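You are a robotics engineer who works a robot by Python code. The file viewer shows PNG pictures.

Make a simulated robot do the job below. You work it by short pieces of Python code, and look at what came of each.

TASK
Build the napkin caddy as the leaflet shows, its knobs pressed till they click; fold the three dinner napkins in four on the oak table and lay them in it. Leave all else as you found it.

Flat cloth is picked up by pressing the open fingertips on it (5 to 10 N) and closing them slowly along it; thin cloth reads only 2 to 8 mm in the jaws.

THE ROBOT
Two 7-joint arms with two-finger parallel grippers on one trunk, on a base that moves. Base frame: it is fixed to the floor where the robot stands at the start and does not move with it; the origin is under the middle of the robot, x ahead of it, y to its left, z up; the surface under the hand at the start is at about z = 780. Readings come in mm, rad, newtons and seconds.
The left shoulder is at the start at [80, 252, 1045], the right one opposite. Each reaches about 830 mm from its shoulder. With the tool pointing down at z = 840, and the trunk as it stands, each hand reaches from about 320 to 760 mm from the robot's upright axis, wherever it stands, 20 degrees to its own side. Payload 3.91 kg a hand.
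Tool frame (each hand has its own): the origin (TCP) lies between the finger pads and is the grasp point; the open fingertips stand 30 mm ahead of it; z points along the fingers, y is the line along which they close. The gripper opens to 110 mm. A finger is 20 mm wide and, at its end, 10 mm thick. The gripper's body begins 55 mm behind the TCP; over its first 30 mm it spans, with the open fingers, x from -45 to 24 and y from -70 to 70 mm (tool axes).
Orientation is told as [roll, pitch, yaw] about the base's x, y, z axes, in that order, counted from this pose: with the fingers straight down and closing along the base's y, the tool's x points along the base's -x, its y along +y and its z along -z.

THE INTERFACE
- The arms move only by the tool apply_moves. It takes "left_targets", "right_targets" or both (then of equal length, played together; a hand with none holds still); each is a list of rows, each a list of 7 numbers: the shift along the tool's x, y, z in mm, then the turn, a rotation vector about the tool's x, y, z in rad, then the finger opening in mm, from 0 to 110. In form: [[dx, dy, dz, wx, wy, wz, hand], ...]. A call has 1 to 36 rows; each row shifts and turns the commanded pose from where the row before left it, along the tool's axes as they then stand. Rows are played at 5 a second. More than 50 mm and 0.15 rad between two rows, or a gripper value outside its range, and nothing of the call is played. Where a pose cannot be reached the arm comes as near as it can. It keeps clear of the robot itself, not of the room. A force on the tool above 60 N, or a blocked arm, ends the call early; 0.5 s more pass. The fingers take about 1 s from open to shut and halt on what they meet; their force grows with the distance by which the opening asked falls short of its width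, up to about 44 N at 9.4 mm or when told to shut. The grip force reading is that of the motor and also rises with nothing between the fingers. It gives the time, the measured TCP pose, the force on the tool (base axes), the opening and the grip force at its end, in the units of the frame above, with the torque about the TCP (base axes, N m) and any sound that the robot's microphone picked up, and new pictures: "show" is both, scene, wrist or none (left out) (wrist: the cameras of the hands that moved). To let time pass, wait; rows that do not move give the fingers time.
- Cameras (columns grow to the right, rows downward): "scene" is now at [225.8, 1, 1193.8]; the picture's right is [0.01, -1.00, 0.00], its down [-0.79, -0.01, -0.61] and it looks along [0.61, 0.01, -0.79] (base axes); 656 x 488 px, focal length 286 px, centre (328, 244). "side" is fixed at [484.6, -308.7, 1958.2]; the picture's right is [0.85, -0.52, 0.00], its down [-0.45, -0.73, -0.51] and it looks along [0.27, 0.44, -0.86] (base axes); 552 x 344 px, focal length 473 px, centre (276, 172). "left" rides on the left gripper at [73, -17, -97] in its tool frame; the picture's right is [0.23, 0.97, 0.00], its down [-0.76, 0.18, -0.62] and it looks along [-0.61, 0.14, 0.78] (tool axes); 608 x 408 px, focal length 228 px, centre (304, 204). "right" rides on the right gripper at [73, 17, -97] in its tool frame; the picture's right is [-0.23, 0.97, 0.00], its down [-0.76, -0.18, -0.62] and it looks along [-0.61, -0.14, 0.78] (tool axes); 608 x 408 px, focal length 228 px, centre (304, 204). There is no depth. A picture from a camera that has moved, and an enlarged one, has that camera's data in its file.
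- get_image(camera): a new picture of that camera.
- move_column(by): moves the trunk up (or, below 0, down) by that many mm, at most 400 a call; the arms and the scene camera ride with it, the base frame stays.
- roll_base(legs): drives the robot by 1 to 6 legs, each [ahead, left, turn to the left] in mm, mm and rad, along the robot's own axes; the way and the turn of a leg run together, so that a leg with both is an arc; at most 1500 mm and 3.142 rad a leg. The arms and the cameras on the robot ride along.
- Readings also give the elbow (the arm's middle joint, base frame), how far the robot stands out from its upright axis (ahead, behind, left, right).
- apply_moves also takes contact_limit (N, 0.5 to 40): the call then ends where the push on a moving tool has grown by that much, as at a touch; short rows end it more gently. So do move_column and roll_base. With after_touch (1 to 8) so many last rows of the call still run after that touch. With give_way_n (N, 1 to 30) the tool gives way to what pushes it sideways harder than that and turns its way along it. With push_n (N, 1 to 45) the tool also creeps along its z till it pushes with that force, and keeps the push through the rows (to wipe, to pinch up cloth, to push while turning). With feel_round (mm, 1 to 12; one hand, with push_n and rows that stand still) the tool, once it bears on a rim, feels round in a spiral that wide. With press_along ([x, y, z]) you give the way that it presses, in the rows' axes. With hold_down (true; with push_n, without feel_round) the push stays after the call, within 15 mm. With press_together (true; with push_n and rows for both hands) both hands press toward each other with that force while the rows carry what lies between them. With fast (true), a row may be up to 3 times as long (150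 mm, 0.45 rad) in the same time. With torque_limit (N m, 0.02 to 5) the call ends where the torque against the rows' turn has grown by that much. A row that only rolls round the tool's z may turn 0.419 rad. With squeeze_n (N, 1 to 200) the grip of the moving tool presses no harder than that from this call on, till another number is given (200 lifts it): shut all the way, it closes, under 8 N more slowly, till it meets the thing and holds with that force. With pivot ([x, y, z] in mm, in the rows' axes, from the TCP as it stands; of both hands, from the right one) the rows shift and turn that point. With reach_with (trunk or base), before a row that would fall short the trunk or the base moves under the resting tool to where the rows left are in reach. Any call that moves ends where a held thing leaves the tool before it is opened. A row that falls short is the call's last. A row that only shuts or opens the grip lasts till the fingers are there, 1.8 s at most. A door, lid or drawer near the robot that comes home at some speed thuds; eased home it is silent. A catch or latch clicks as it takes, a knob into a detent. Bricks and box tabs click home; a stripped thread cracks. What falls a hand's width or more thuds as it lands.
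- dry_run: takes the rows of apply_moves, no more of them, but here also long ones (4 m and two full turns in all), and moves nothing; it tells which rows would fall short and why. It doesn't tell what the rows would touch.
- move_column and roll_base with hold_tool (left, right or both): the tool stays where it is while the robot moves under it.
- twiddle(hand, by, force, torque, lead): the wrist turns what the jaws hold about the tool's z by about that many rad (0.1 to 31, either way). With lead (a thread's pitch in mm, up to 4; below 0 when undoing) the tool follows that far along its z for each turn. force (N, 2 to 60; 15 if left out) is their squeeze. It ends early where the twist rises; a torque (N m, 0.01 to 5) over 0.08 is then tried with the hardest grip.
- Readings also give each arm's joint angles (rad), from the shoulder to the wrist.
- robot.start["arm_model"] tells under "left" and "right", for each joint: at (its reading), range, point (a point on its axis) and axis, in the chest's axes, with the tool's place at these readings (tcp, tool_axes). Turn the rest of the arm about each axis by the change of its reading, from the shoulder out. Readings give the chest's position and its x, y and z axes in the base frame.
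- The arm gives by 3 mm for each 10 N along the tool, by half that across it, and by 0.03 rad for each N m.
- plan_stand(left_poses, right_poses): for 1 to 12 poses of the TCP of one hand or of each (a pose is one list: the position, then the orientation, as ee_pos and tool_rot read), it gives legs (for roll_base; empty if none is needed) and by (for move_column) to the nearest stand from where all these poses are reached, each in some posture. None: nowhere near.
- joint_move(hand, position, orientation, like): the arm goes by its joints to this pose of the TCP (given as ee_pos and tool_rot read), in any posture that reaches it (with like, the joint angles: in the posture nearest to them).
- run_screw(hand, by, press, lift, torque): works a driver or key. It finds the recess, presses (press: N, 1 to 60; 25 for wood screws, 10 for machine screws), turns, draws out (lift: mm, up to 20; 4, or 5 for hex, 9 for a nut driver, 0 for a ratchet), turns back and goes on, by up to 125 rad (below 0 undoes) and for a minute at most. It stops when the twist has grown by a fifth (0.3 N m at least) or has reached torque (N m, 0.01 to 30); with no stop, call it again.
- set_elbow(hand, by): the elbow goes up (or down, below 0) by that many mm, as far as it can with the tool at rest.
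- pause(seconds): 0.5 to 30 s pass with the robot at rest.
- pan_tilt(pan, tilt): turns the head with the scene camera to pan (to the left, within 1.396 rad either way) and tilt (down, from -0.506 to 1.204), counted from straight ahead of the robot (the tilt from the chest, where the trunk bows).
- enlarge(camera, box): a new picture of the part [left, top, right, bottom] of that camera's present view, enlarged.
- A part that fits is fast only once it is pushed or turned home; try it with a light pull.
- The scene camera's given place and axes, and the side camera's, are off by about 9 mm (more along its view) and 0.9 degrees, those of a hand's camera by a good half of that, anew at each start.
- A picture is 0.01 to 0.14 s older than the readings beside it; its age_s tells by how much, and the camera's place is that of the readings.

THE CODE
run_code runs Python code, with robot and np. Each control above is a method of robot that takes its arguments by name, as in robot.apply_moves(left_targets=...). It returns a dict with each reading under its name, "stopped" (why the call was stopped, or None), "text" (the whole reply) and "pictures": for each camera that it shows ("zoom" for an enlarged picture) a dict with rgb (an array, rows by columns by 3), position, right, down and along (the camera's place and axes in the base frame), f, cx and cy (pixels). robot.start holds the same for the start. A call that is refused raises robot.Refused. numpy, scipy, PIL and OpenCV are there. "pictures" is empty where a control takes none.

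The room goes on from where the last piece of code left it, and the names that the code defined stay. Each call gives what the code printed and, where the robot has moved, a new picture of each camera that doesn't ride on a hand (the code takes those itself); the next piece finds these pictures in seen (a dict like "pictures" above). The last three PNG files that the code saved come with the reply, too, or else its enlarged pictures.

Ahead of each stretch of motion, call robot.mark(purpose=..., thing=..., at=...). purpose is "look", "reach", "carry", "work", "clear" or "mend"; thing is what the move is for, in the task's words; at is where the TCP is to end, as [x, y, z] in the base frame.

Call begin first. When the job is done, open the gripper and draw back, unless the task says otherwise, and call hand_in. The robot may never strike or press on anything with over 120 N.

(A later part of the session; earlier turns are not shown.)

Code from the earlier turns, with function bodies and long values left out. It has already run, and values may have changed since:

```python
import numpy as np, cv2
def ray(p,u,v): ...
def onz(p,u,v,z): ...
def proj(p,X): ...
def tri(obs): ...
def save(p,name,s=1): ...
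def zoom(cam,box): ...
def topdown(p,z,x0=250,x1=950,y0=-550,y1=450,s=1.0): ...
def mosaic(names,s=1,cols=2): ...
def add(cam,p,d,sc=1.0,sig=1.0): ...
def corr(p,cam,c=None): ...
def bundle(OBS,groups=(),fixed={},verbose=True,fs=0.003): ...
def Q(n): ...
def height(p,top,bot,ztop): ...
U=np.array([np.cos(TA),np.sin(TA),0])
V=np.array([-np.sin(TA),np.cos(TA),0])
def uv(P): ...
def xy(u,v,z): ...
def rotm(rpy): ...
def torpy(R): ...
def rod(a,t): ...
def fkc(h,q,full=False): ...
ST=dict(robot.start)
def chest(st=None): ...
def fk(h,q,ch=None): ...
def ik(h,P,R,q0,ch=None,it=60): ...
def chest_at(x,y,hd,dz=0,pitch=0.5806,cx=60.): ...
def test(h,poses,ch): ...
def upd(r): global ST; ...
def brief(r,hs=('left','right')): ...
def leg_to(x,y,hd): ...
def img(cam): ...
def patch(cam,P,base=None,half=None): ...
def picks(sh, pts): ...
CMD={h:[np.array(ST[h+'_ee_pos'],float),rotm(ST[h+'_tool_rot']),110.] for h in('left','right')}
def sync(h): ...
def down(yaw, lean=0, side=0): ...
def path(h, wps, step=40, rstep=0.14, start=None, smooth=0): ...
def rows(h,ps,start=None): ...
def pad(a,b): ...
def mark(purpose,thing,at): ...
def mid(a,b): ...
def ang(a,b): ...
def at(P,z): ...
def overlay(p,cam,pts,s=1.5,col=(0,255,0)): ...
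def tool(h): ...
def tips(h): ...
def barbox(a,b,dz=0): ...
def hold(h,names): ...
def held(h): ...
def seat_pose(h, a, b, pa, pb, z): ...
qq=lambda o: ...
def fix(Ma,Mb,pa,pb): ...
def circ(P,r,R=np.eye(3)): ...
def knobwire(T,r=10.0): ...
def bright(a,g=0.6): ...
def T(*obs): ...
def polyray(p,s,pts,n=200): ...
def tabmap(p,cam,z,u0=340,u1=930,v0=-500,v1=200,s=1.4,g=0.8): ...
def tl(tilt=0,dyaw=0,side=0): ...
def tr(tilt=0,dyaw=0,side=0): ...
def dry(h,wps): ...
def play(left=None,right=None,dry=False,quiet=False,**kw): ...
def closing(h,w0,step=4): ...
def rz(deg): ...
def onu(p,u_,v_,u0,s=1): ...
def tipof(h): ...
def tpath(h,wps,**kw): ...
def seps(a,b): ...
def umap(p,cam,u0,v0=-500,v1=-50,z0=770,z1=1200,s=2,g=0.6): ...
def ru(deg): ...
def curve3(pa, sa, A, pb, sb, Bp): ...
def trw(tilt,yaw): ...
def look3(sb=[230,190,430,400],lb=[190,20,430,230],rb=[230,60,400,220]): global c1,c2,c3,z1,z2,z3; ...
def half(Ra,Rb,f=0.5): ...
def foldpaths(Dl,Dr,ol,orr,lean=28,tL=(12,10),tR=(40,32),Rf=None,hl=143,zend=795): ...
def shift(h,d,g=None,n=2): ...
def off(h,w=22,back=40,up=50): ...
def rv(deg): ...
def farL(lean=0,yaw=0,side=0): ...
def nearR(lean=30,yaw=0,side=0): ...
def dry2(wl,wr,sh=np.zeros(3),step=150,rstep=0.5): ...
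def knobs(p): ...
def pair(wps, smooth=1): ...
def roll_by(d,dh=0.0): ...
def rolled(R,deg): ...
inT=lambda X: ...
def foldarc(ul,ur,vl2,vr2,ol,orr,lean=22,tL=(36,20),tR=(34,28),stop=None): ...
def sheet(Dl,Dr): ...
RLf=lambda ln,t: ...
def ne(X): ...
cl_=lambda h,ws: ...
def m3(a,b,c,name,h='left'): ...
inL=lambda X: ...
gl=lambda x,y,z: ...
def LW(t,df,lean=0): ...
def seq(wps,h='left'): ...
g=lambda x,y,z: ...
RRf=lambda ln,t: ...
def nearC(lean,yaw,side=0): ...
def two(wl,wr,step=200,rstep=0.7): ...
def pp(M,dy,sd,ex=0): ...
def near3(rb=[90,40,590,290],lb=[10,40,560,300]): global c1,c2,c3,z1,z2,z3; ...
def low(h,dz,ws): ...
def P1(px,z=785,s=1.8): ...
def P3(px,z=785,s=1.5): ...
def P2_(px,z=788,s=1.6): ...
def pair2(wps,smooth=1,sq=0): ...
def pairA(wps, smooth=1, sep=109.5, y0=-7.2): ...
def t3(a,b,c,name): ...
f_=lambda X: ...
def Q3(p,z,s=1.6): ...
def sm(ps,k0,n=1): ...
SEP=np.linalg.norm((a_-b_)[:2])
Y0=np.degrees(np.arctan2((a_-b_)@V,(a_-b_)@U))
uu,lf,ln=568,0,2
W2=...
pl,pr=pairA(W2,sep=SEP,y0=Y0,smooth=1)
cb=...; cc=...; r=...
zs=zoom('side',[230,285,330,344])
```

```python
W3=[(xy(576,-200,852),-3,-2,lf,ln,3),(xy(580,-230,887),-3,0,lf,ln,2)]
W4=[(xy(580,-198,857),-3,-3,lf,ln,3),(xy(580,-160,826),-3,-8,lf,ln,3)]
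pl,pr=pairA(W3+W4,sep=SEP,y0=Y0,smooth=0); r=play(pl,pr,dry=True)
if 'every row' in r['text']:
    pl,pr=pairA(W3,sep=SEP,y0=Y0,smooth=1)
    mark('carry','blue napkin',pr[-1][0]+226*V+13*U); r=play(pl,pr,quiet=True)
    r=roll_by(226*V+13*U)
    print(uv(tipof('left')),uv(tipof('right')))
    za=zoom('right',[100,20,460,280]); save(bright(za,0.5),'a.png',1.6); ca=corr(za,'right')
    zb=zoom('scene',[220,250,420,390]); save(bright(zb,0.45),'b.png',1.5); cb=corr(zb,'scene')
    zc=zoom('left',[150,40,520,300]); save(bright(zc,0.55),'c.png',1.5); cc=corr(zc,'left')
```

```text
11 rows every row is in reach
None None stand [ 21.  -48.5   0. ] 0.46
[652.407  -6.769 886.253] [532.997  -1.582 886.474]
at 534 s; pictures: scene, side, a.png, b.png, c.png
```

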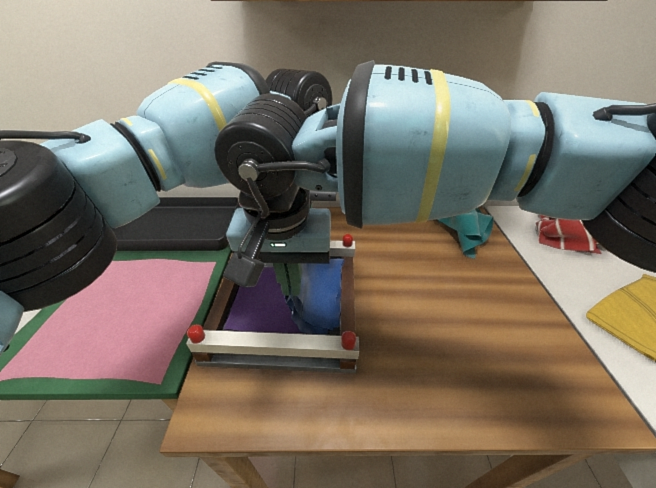

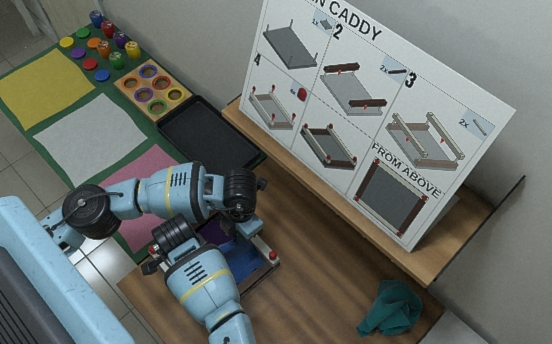

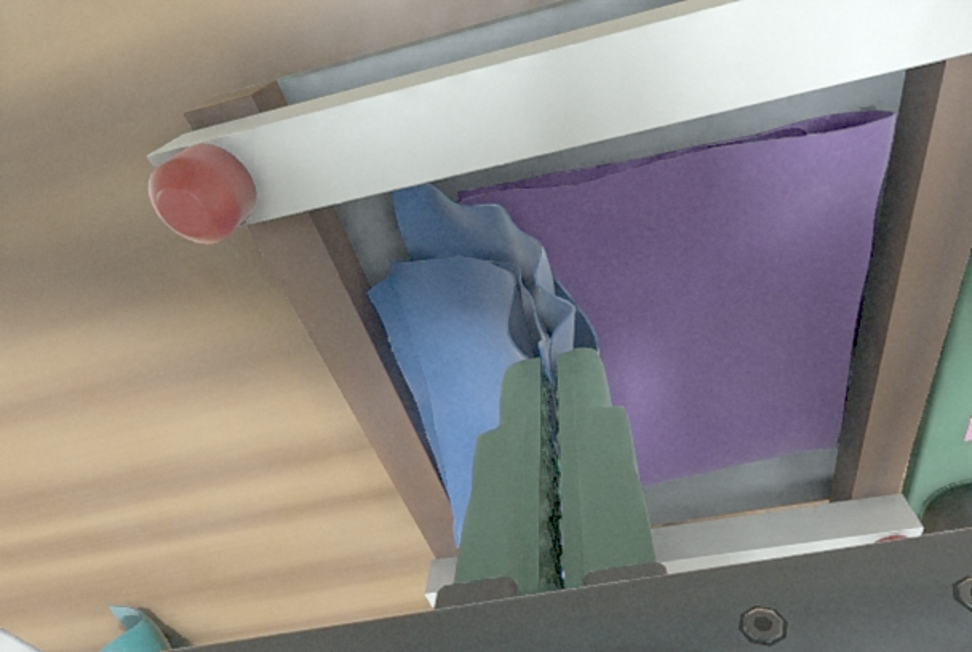

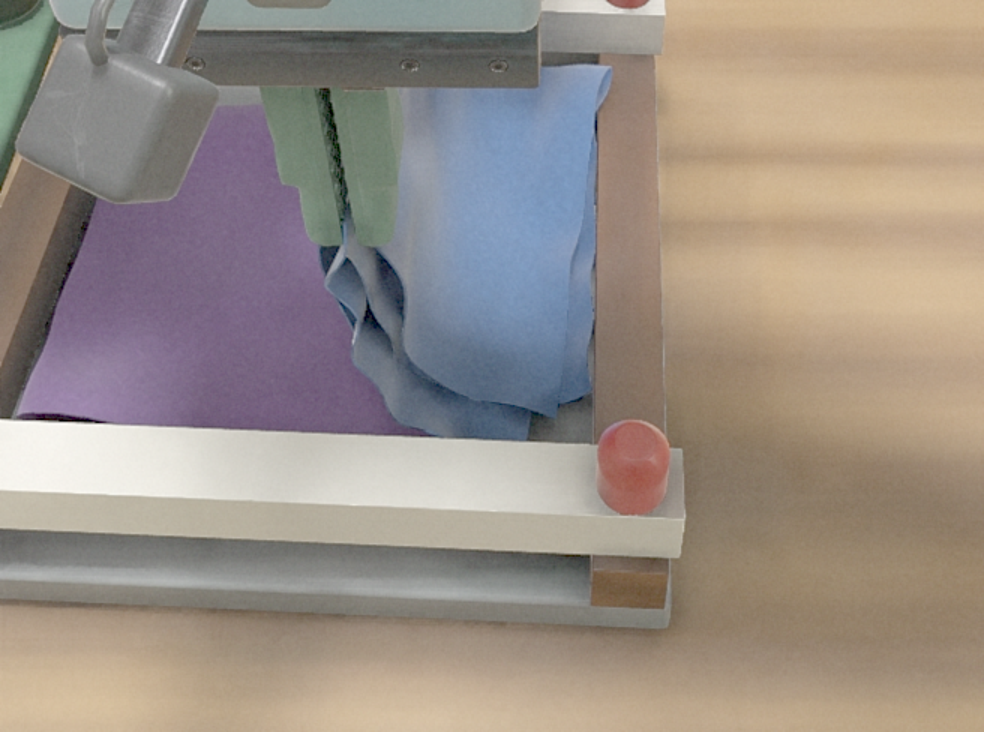

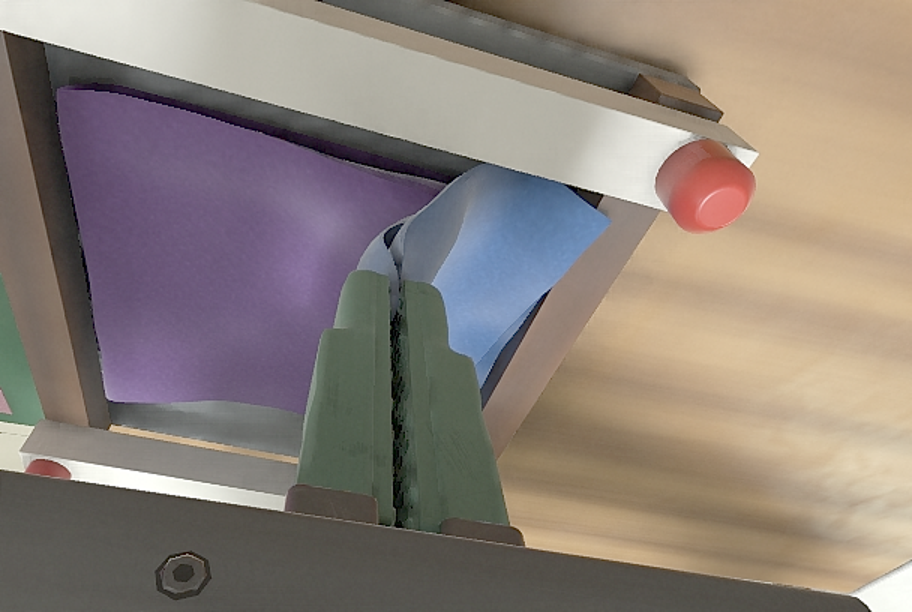

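```python
W4=[(xy(591,26,872),-3,-3,lf,ln,2),(xy(590,52,848),-3,-6,lf,ln,2),(xy(590,69,824),-3,-8,lf,ln,3)]
pl,pr=pairA(W4,sep=SEP,y0=Y0,smooth=1); r=play(pl,pr,dry=True)
if 'every row' in r['text']:
    mark('carry','blue napkin',pr[-1][0]); r=play(pl,pr)
    za=zoom('right',[60,20,460,300]); save(bright(za,0.5),'a.png',1.6); ca=corr(za,'right')
    zb=zoom('scene',[190,250,390,390]); save(bright(zb,0.45),'b.png',1.5); cb=corr(zb,'scene')
    zc=zoom('left',[150,40,560,300]); save(bright(zc,0.55),'c.png',1.5); cc=corr(zc,'left')
```

```text
7 rows every row is in reach
t 536.0 stopped: None
left [623.3, 205.1, 853.6] [0.142, -0.101, -2.986] F [-1.8, -0.4, 0.0] T [0.04, 0.07, 0.01] w 2.4 gf 43.9 q [ 2.14  0.32 -1.56  1.06 -1.41  1.56  0.69]
right [500.0, 185.9, 853.6] [-0.134, -0.073, 0.19] F [2.2, 0.4, 0.0] T [-0.01, -0.02, -0.01] w 2.7 gf 44.4 q [ 2.11 -0.24 -1.52  1.1  -1.74  1.73 -1.78]
{"left joints allow a turn about the tool's z of": [3.665, -2.269], "right joints allow a turn about the tool's z of": [4.363, -0.524]}
at 536 s; pictures: scene, side, a.png, b.png, c.png
```

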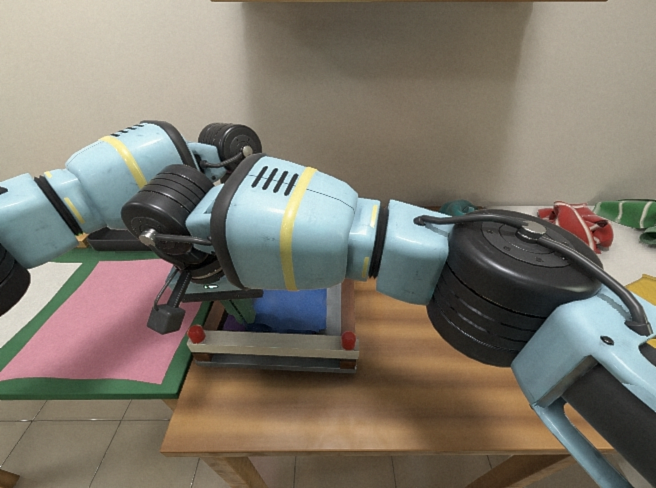

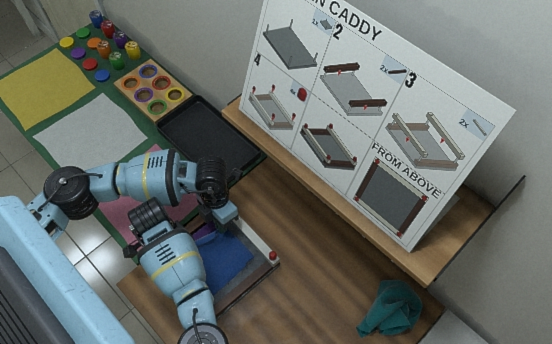

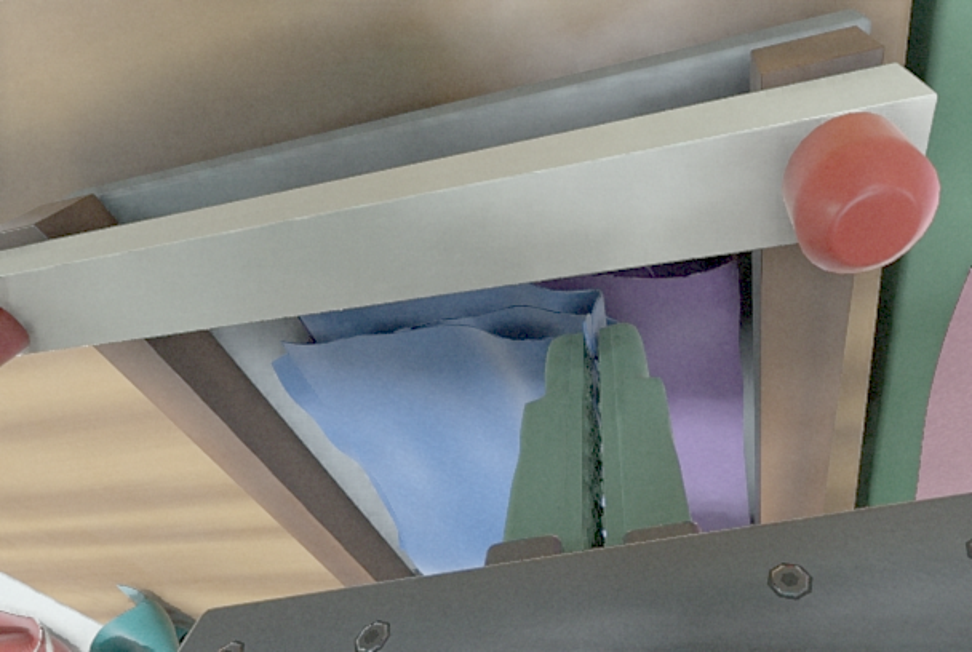

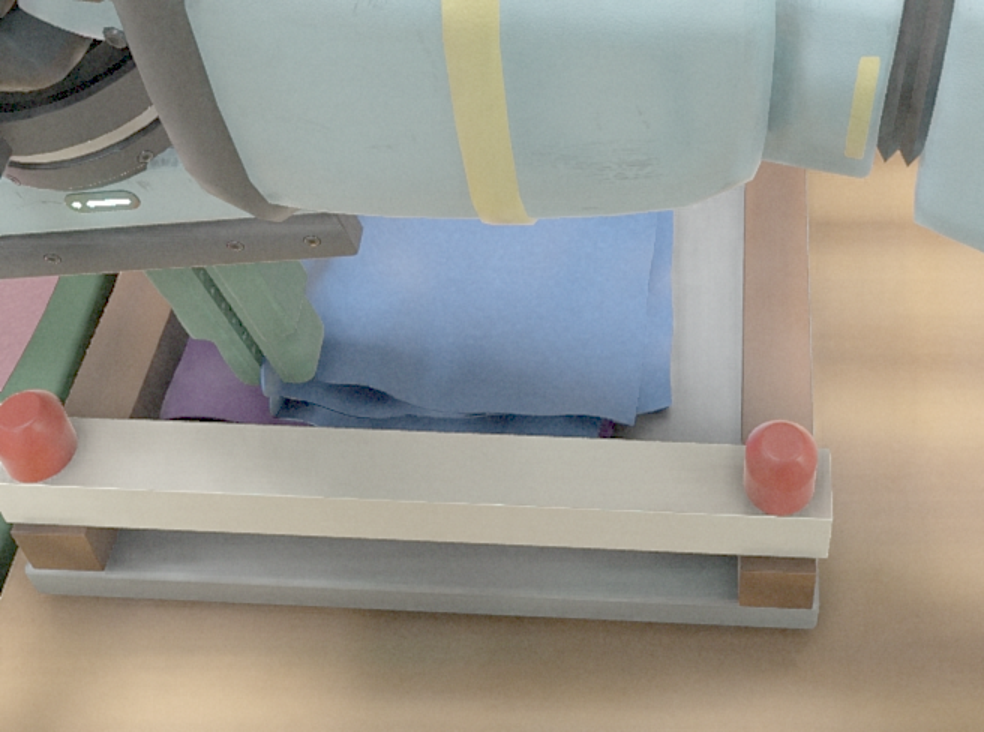

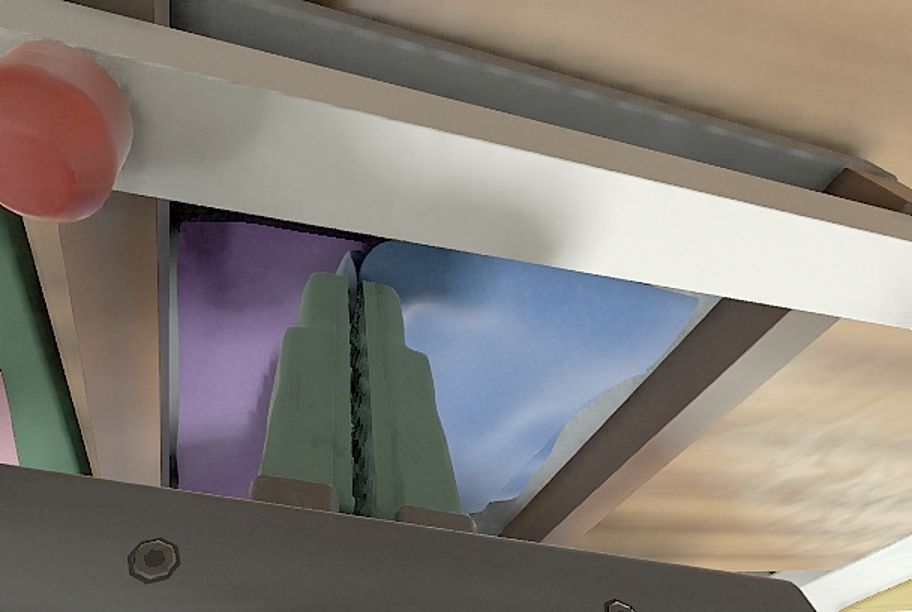

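```python
zs=zoom('side',[180,205,280,285]); save(bright(zs,0.5),'c.png',1.8); cs=corr(zs,'side')
for nm_,p,z_ in (('top',(635,424),808),('2nd',(672,406),803),('3rd',(600,432),806)):
    print(nm_,uv(onz(cb,p[0]/1.5,p[1]/1.5,z_)).round(0))
print('far top',uv(onz(cc,700/1.5,300/1.5,806)).round(0))
```

```text
top [516. -35. 808.]
2nd [525. -47. 803.]
3rd [514. -24. 806.]
far top [655. -64. 806.]
at 536 s; pictures: c.png
```

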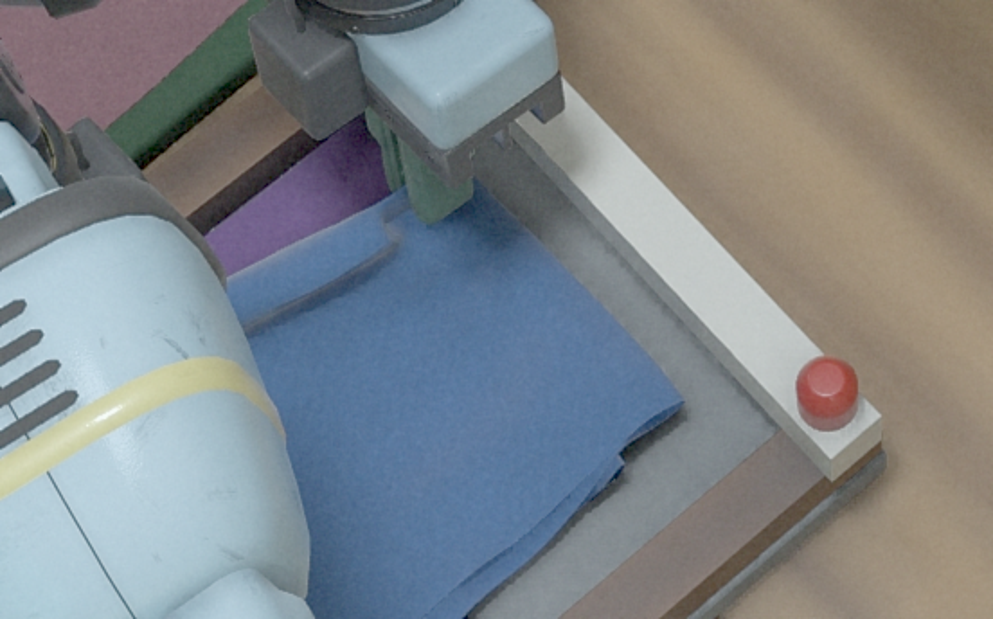

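```python
def rel_(h):
    t_=tipof(h)
    return tpath(h,[(t_+4*V,None,16,-2),(t_+27*V+[0,0,4],None,16,-3),(t_+32*V+[0,0,30],None,16,-2),(t_+10*V+[0,0,85],None,24,-2)])
pl,pr=rel_('left'),rel_('right'); r=play(pl,pr,dry=True)
if 'every row' in r['text']:
    mark('clear','blue napkin',pr[-1][0]); r=play(pl,pr)
    za=zoom('right',[60,20,460,300]); save(bright(za,0.5),'a.png',1.6); ca=corr(za,'right')
    zs=zoom('side',[170,195,290,295]); save(bright(zs,0.5),'b.png',1.8); cs=corr(zs,'side')
    zc=zoom('left',[150,40,560,300]); save(bright(zc,0.55),'c.png',1.5); cc=corr(zc,'left')
```

```text
9 rows right hand would fall short: row 3, 4, 5, 6, 7 (row 3: the arm would meet the robot's body; short by 8.0 mm and 0.0 rad; no clear posture reaches the last pose from here; it does with the base 71.0 mm ahead and 71.0 to the left; it does with the tool turned by [0.209, -0.14, 0.035] rad about the base axes; with reach_with the robot looks for a place from which the rows are in reach)
at 536 s; pictures: scene, side
```

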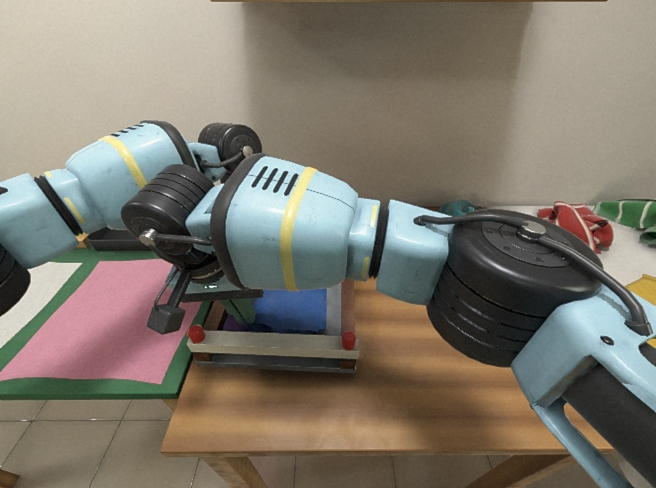

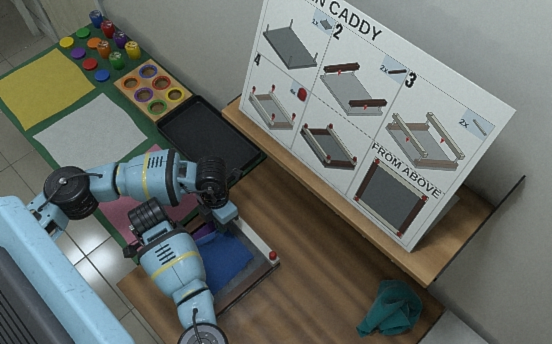

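```python
def rel_(h):
    t_=tipof(h); R=CMD[h][1]
    return tpath(h,[(t_+4*V,rv(1)@R,16,-2),(t_+27*V+[0,0,3],rv(7)@R,16,-3),(t_+32*V+[0,0,30],rv(9)@R,16,-2),(t_+10*V+[0,0,85],rv(9)@R,24,-2)])
pl,pr=rel_('left'),rel_('right'); r=play(pl,pr,dry=True)
if 'every row' in r['text']:
    mark('clear','blue napkin',pr[-1][0]); r=play(pl,pr)
    za=zoom('right',[60,20,460,300]); save(bright(za,0.5),'a.png',1.6); ca=corr(za,'right')
    zs=zoom('side',[170,195,290,295]); save(bright(zs,0.5),'b.png',1.8); cs=corr(zs,'side')
    zc=zoom('left',[150,40,560,300]); save(bright(zc,0.55),'c.png',1.5); cc=corr(zc,'left')
```

```text
9 rows every row is in reach
t 539.0 stopped: None
left [622.1, 210.3, 939.0] [-0.019, -0.103, -2.974] F [0.0, -0.1, 0.0] T [0.02, 0.0, 0.02] w 24.1 gf 0.1 q [ 2.3   0.24 -1.57  0.98 -1.42  1.77  0.7 ]
right [498.6, 191.3, 939.8] [0.016, -0.07, 0.18] F [-0.3, 0.2, 0.1] T [-0.03, -0.04, 0.0] w 23.5 gf 0.1 q [ 2.23 -0.18 -1.39  1.17 -1.63  1.73 -1.76]
{"left joints allow a turn about the tool's z of": [3.665, -2.269], "right joints allow a turn about the tool's z of": [1.571, -1.222]}
at 539 s; pictures: scene, side, a.png, b.png, c.png
```

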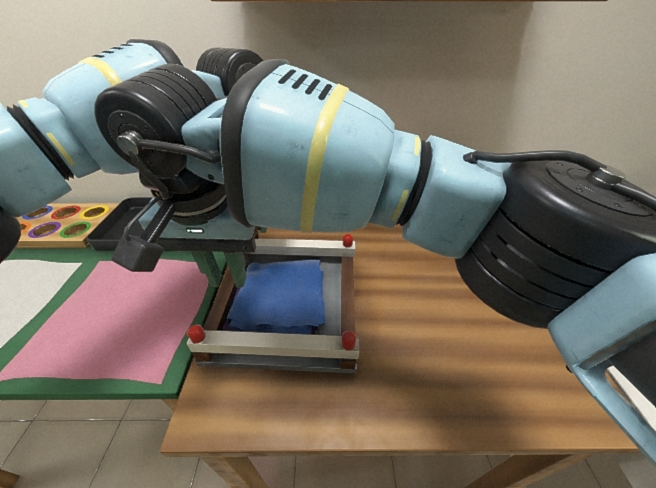

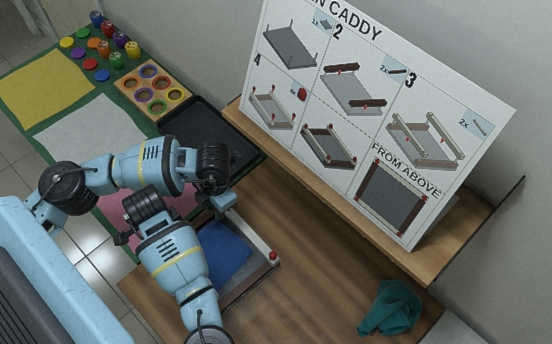

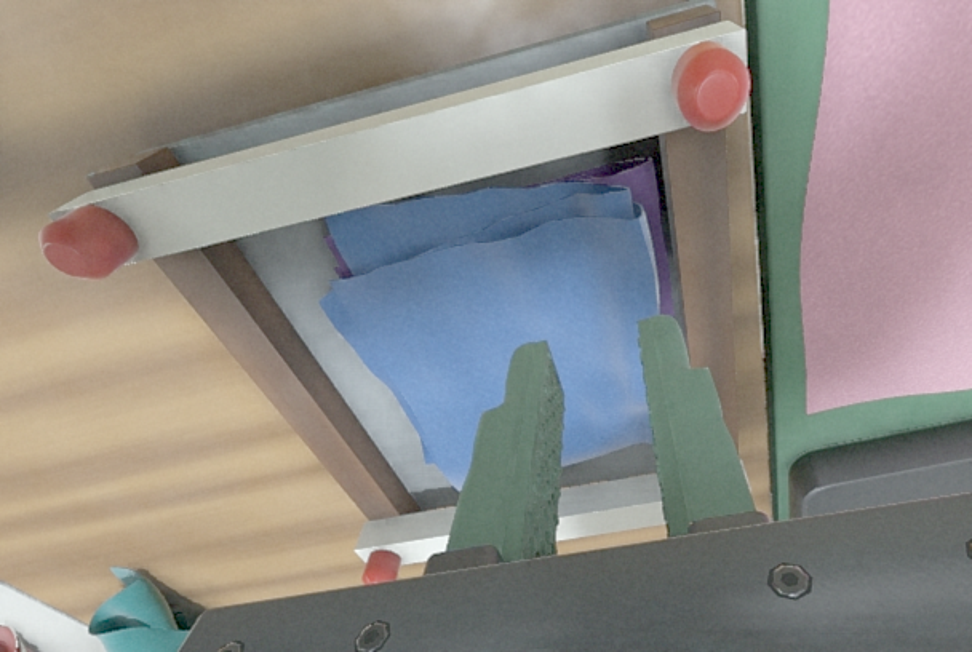

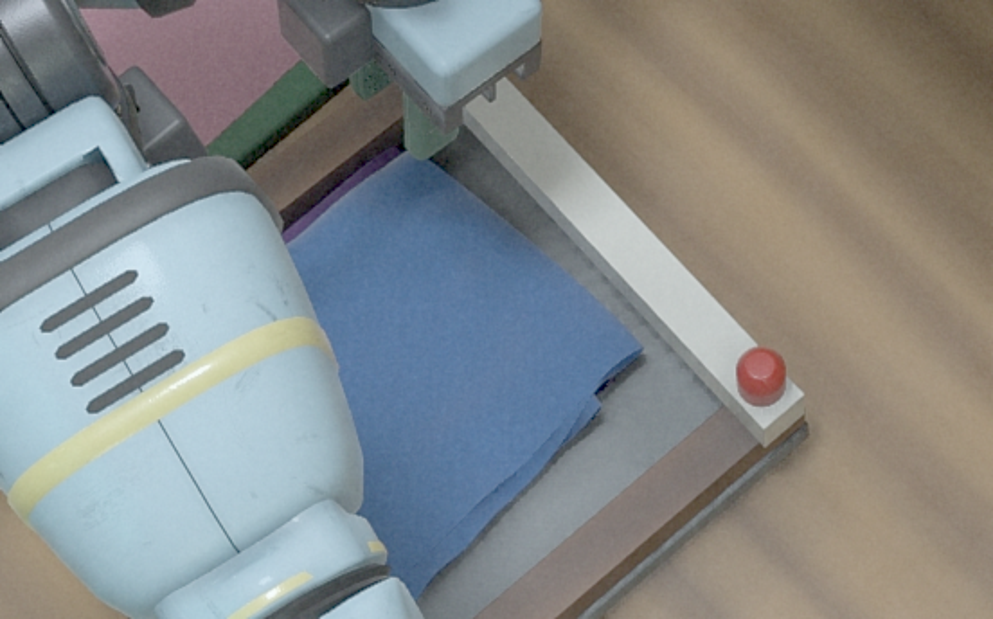

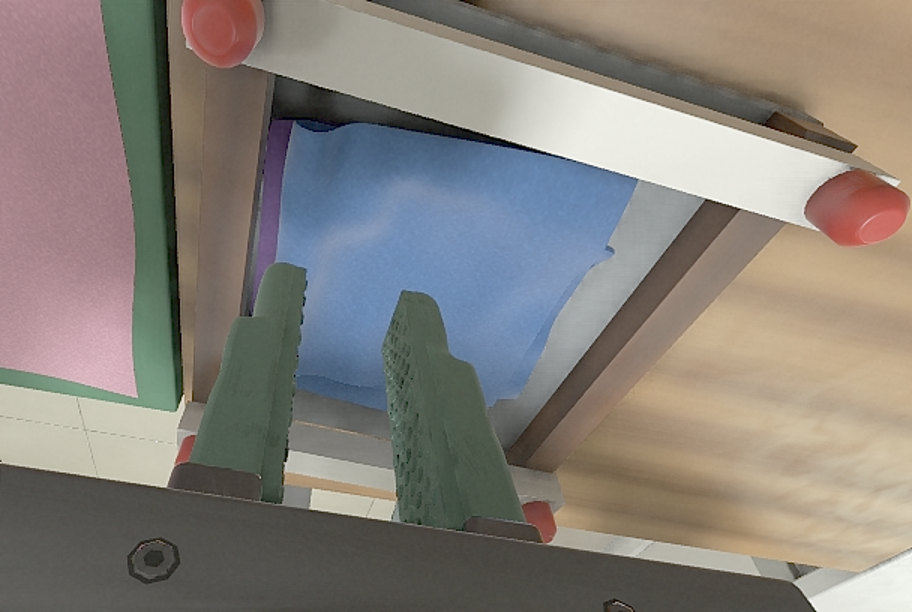

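```python
zs=zoom('side',[345,268,435,344]); save(bright(zs,0.55),'a.png',1.9); cs=corr(zs,'side')
zt=zoom('scene',[420,195,510,265]); save(bright(zt,0.5),'b.png',1.5); ct=corr(zt,'scene')
im=tabmap(zs,'side',790,u0=680,u1=920,v0=-480,v1=-260,s=3.6,g=0.55); save(im,'c.png')
print(ST['stands out'])
```

```text
[740.0, 320.0, 370.0, 320.0]
at 539 s; pictures: a.png, b.png, c.png
```

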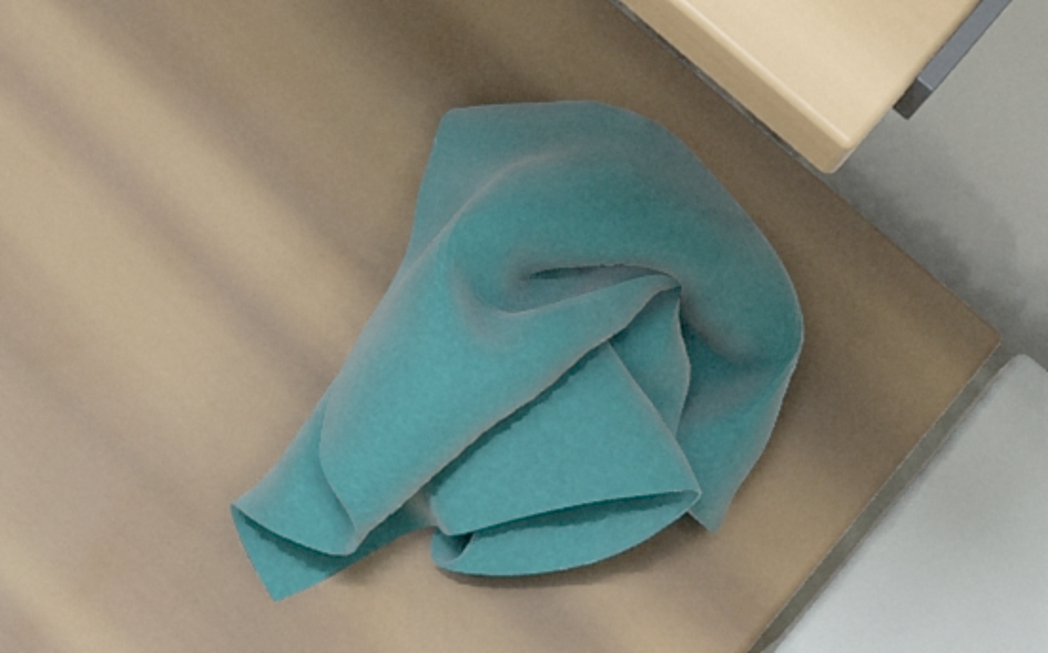

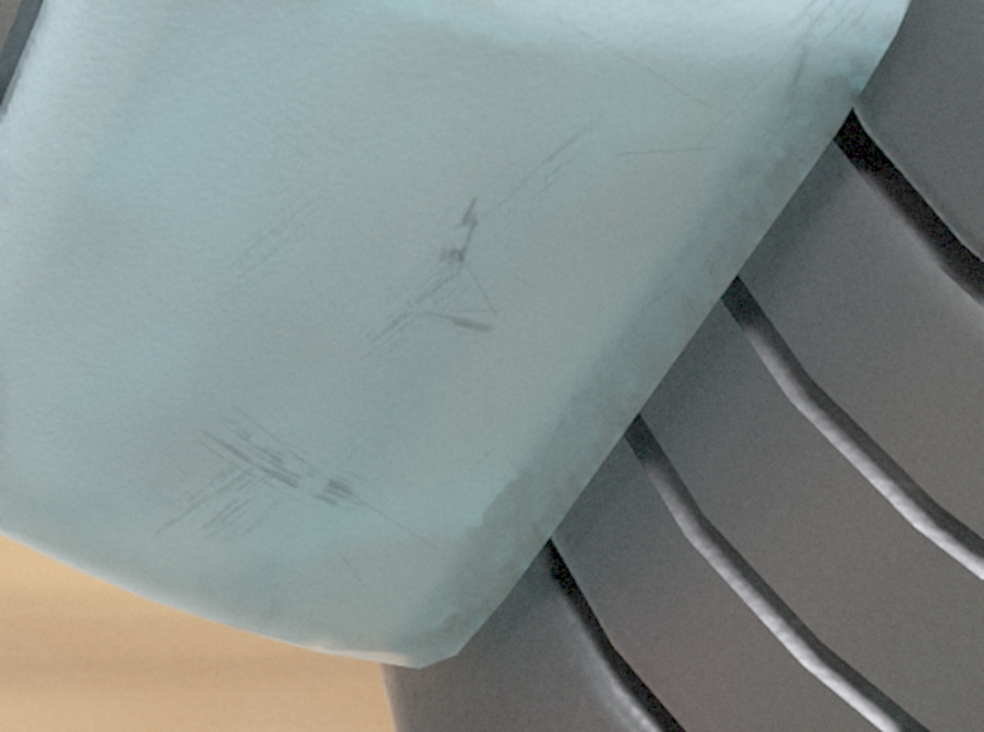

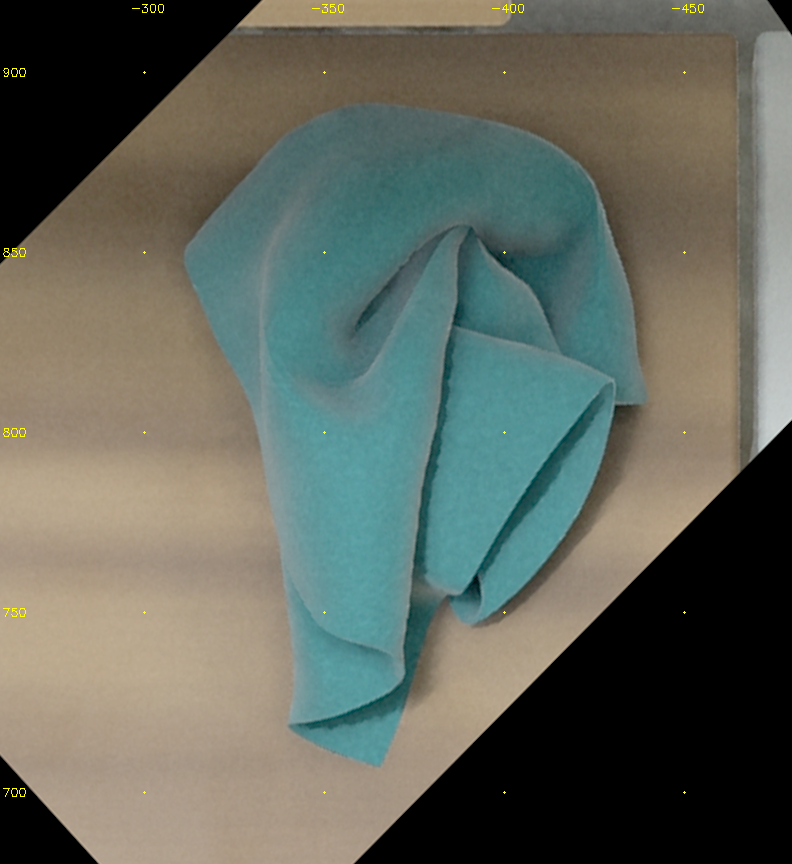

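```python
for nm_,p,z_ in (('3rd',(326,216),806),('top',(335,280),810),('2nd',(320,303),803),('ridge inner',(630,187),813),('ridge outer',(640,205),815),('purple',(652,160),806)):
    print(nm_,uv(onz(ca,p[0]/1.6,p[1]/1.6,z_)).round(0))
for nm_,p,z_ in (('ridge far',(292,121),812),('bottom far',(612,250),803),('2nd',(517,398),803)):
    print(nm_,uv(onz(cc,p[0]/1.5,p[1]/1.5,z_)).round(0))
sh_=226*V+2*U   # the roll back, tested as a shift of the targets
for ln_ in (5,12,20):
    print(ln_,seq([(xy(600,-200,900)+sh_,nearC(ln_/2,-4)),(xy(722,-359,830)+sh_,nearC(ln_,-8)),(xy(724,-359,784)+sh_,nearC(ln_,-8)),(xy(600,-320,950)+sh_,half(nearC(ln_,-8),tr(4),0.4)),(xy(490,-290,1195)+sh_,tr(4))],'right'))
```

```text
3rd [501. -18. 806.]
top [526. -28. 810.]
2nd [537. -46. 803.]
ridge inner [522. 108. 813.]
ridge outer [529. 110. 815.]
purple [517. 118. 806.]
ridge far [664. 103. 812.]
bottom far [636. -52. 803.]
2nd [533. -51. 803.]
5 (6, 'right hand would fall short: row 1, 2 (row 1: the arm would meet the other arm; short by 85.0 mm and 0.035 rad; another posture of the arm reaches the last pose; with reach_with the robot looks for a place from which the rows are in reach)')
12 (6, 'right hand would fall short: row 1 (row 1: the arm would meet the other arm; short by 72.0 mm and 0.052 rad; another posture of the arm reaches the last pose; with reach_with the robot looks for a place from which the rows are in reach)')
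20 (6, 'every row is in reach')
at 539 s; pictures: scene, side
```

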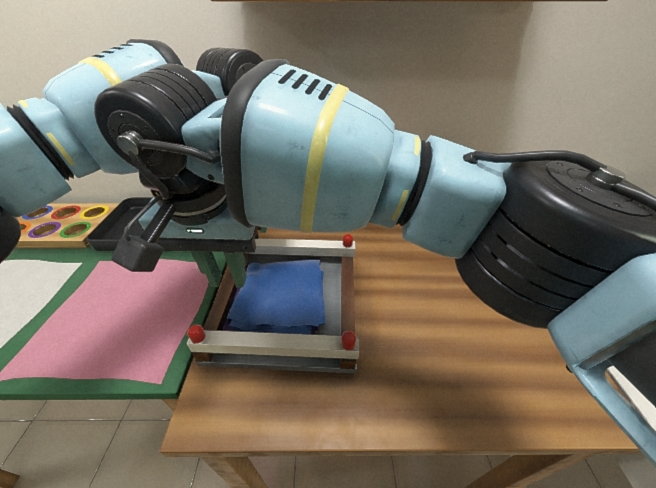

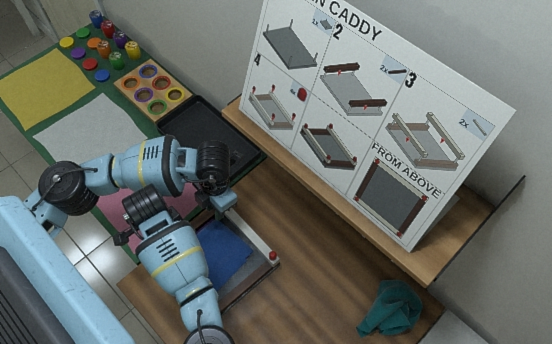

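```python
Rq=nearC(2,-3,-3)
pr=tpath('right',[(xy(545,-35,865),Rq,0,-3),(xy(546,-51,822),Rq,0,-2)],smooth=1)
r=play(None,pr,dry=True)
if 'every row' in r['text']:
    mark('mend','blue napkin',pr[-1][0]); r=play(None,pr)
    z1=zoom('right',[200,60,560,300]); c1=corr(z1,'right'); save(bright(z1,0.5),'a.png',1.8)
    z3=zoom('scene',[220,240,380,360]); c3=corr(z3,'scene'); save(bright(z3,0.45),'b.png',1.5)
    z2=zoom('left',[150,40,560,300]); c2=corr(z2,'left'); save(bright(z2,0.55),'c.png',1.6)
```

```text
5 rows every row is in reach
t 540.4 stopped: None
right [543.5, 66.3, 852.8] [-0.049, -0.033, 0.164] F [-0.3, 0.2, 0.1] T [-0.03, -0.03, 0.0] w 0.0 gf 33.6 q [ 2.08  0.18 -1.48  1.5  -1.69  1.68 -1.77]
{"right joints allow a turn about the tool's z of": [4.887, -1.222]}
at 540 s; pictures: scene, side, a.png, b.png, c.png
```

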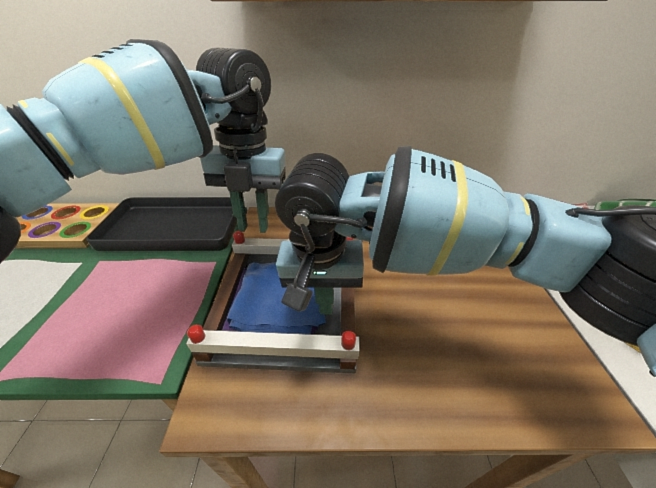

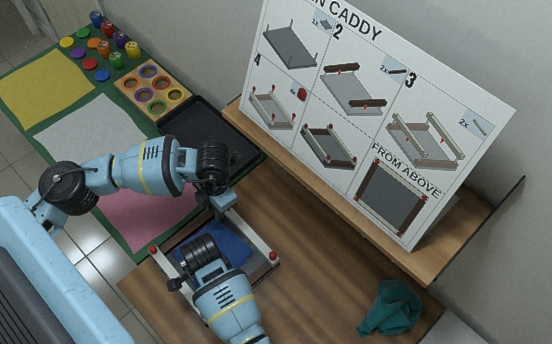

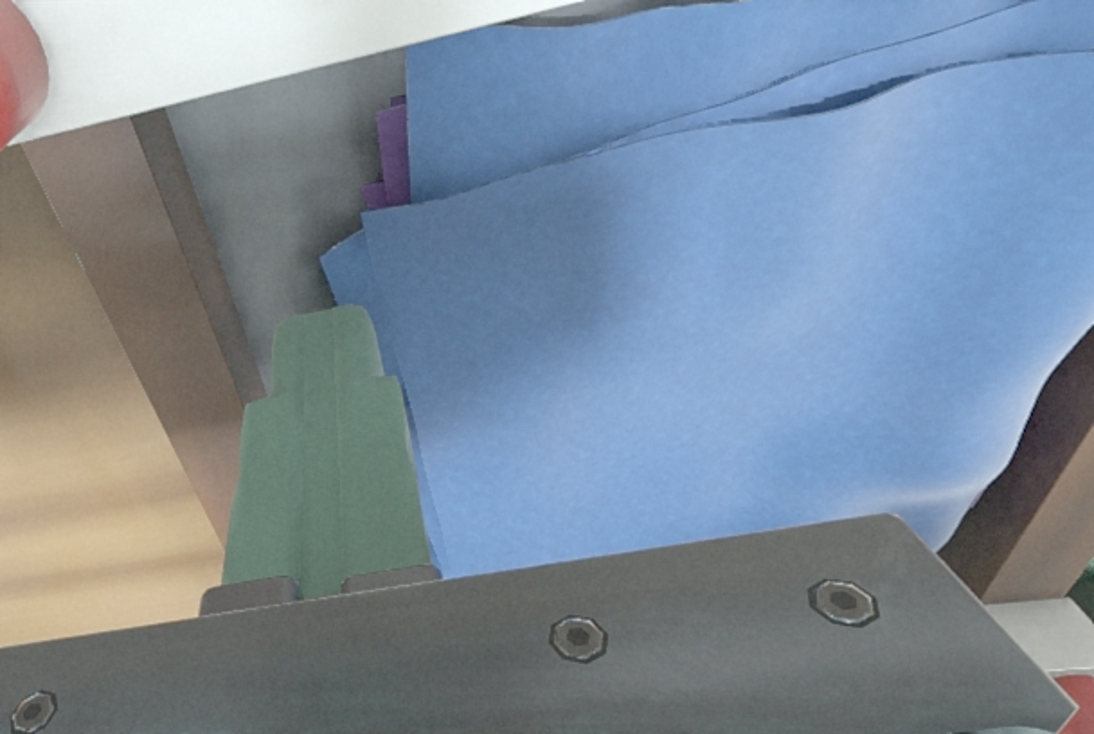

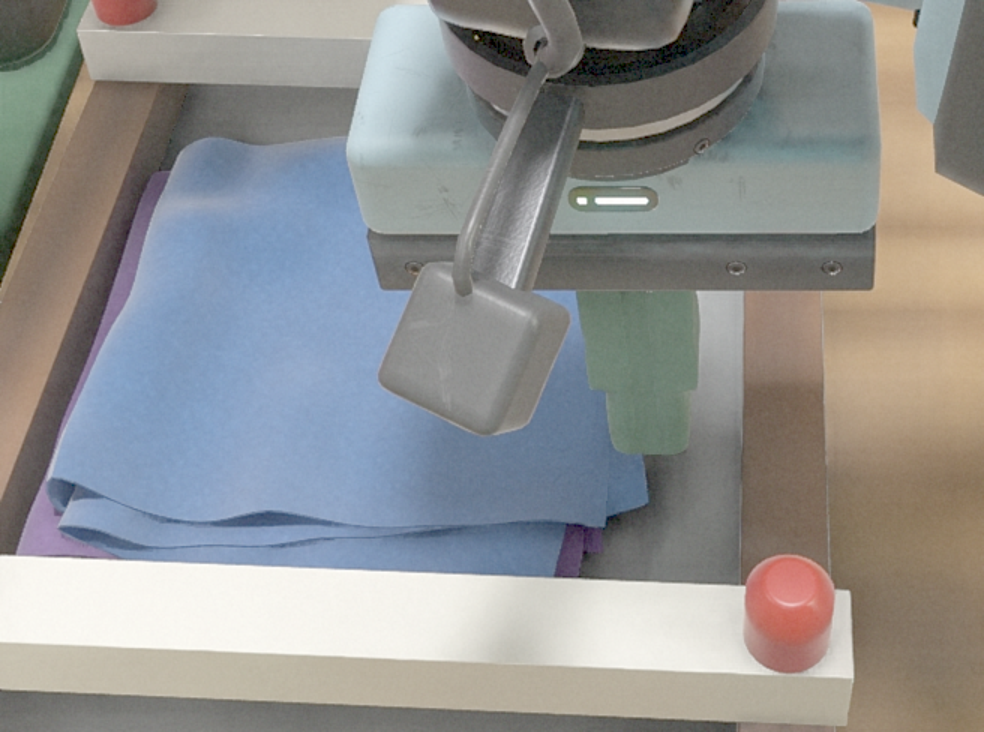

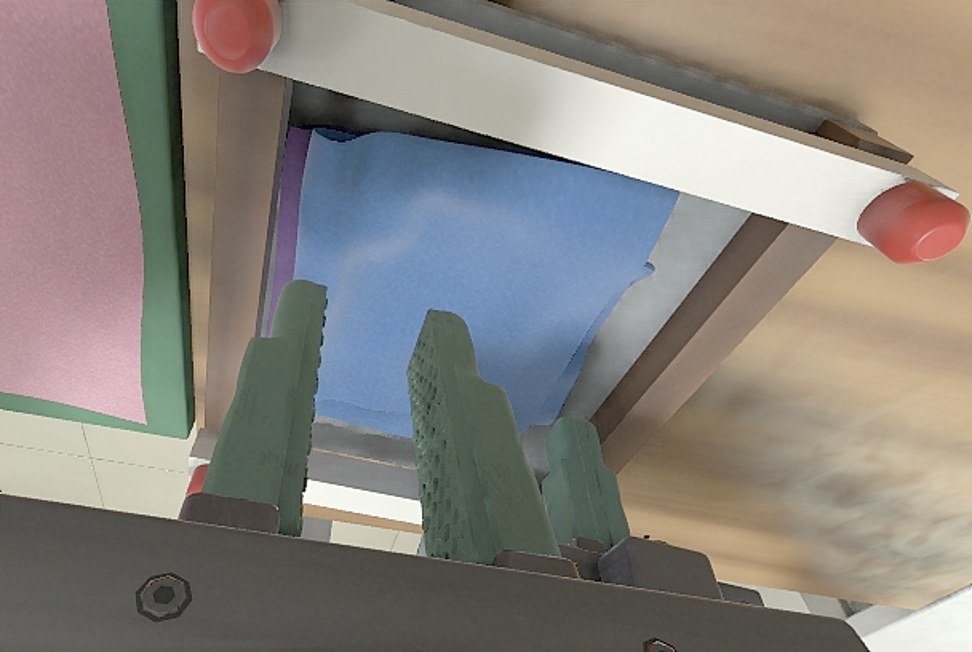

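```python
def T2(a,b,name):
    X,e=tri([(c1,a[0]/1.8,a[1]/1.8),(c3,b[0]/1.5,b[1]/1.5)]); print(name,uv(X).round(1),np.round(e,1),'R@806',P1(a,806),'S@806',P3(b,806))
T2((320,259),(648,503),'2nd'); T2((362,212),(606,528),'top'); T2((363,186),(602,551),'purple a'); T2((378,110),(580,577),'purple b')
print('3rd',P1((406,46),808),P1((411,203),808))
print('finger',P1((280,320),822),P1((368,307),821),P3((615,453),822),P3((686,451),822))
print('2nd edge',P1((338,305),803),P1((425,480),806),'top edge',P1((372,290),809),P1((400,390),809))
print(uv(tipof('right')))
```

```text
2nd [536.2 -45.2 803.7] [0.5 0.5] R@806 [535. -45. 806.] S@806 [534. -45. 806.]
top [528.9 -33.9 802.5] [0.1 0.1] R@806 [527. -34. 806.] S@806 [526. -34. 806.]
purple a [525.6 -32.7 796.7] [0.1 0.1] R@806 [522. -32. 806.] S@806 [520. -33. 806.]
purple b [506.6 -26.8 814.1] [1.2 1.2] R@806 [509. -26. 806.] S@806 [512. -28. 806.]
3rd [499. -19. 808.] [527. -23. 808.]
finger [539. -55. 822.] [541. -36. 821.] [539. -36. 822.] [539. -55. 822.]
2nd edge [549. -45. 803.] [609. -35. 806.] top edge [544. -36. 809.] [574. -35. 809.]
[546. -51. 822.]
at 540 s; pictures: none, as the robot has not moved
```

```python
Rq=CMD['right'][1]
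pr=tpath('right',[(xy(541,-52.5,803),Rq,0,-2)]); mark('mend','blue napkin',xy(517,-50,829)); r=play(None,pr,quiet=True)
pr=tpath('right',[(xy(541,-52.5,801),Rq,0,-1),(xy(541,-52.5,801),Rq,0,-2),(xy(517,-50.5,801),Rq,0,-5)])
r=play(None,pr,push_n=2.5); print(uv(tipof('right')))
z1=zoom('right',[200,60,560,300]); c1=corr(z1,'right'); save(bright(z1,0.5),'a.png',1.8)
z3=zoom('scene',[220,240,380,360]); c3=corr(z3,'scene'); save(bright(z3,0.45),'b.png',1.5)
z2=zoom('left',[150,40,560,300]); c2=corr(z2,'left'); save(bright(z2,0.55),'c.png',1.6)
```

```text
t 543.3 stopped: None
right [515.0, 60.1, 830.1] [-0.049, -0.033, 0.162] F [0.5, 0.6, 2.5] T [-0.04, -0.01, -0.01] w 0.0 gf 33.8 q [ 2.04  0.21 -1.51  1.62 -1.72  1.66 -1.68]
{"right joints allow a turn about the tool's z of": [4.712, -1.222]}
[517.077 -51.261 800.159]
at 543 s; pictures: scene, side, a.png, b.png, c.png
```

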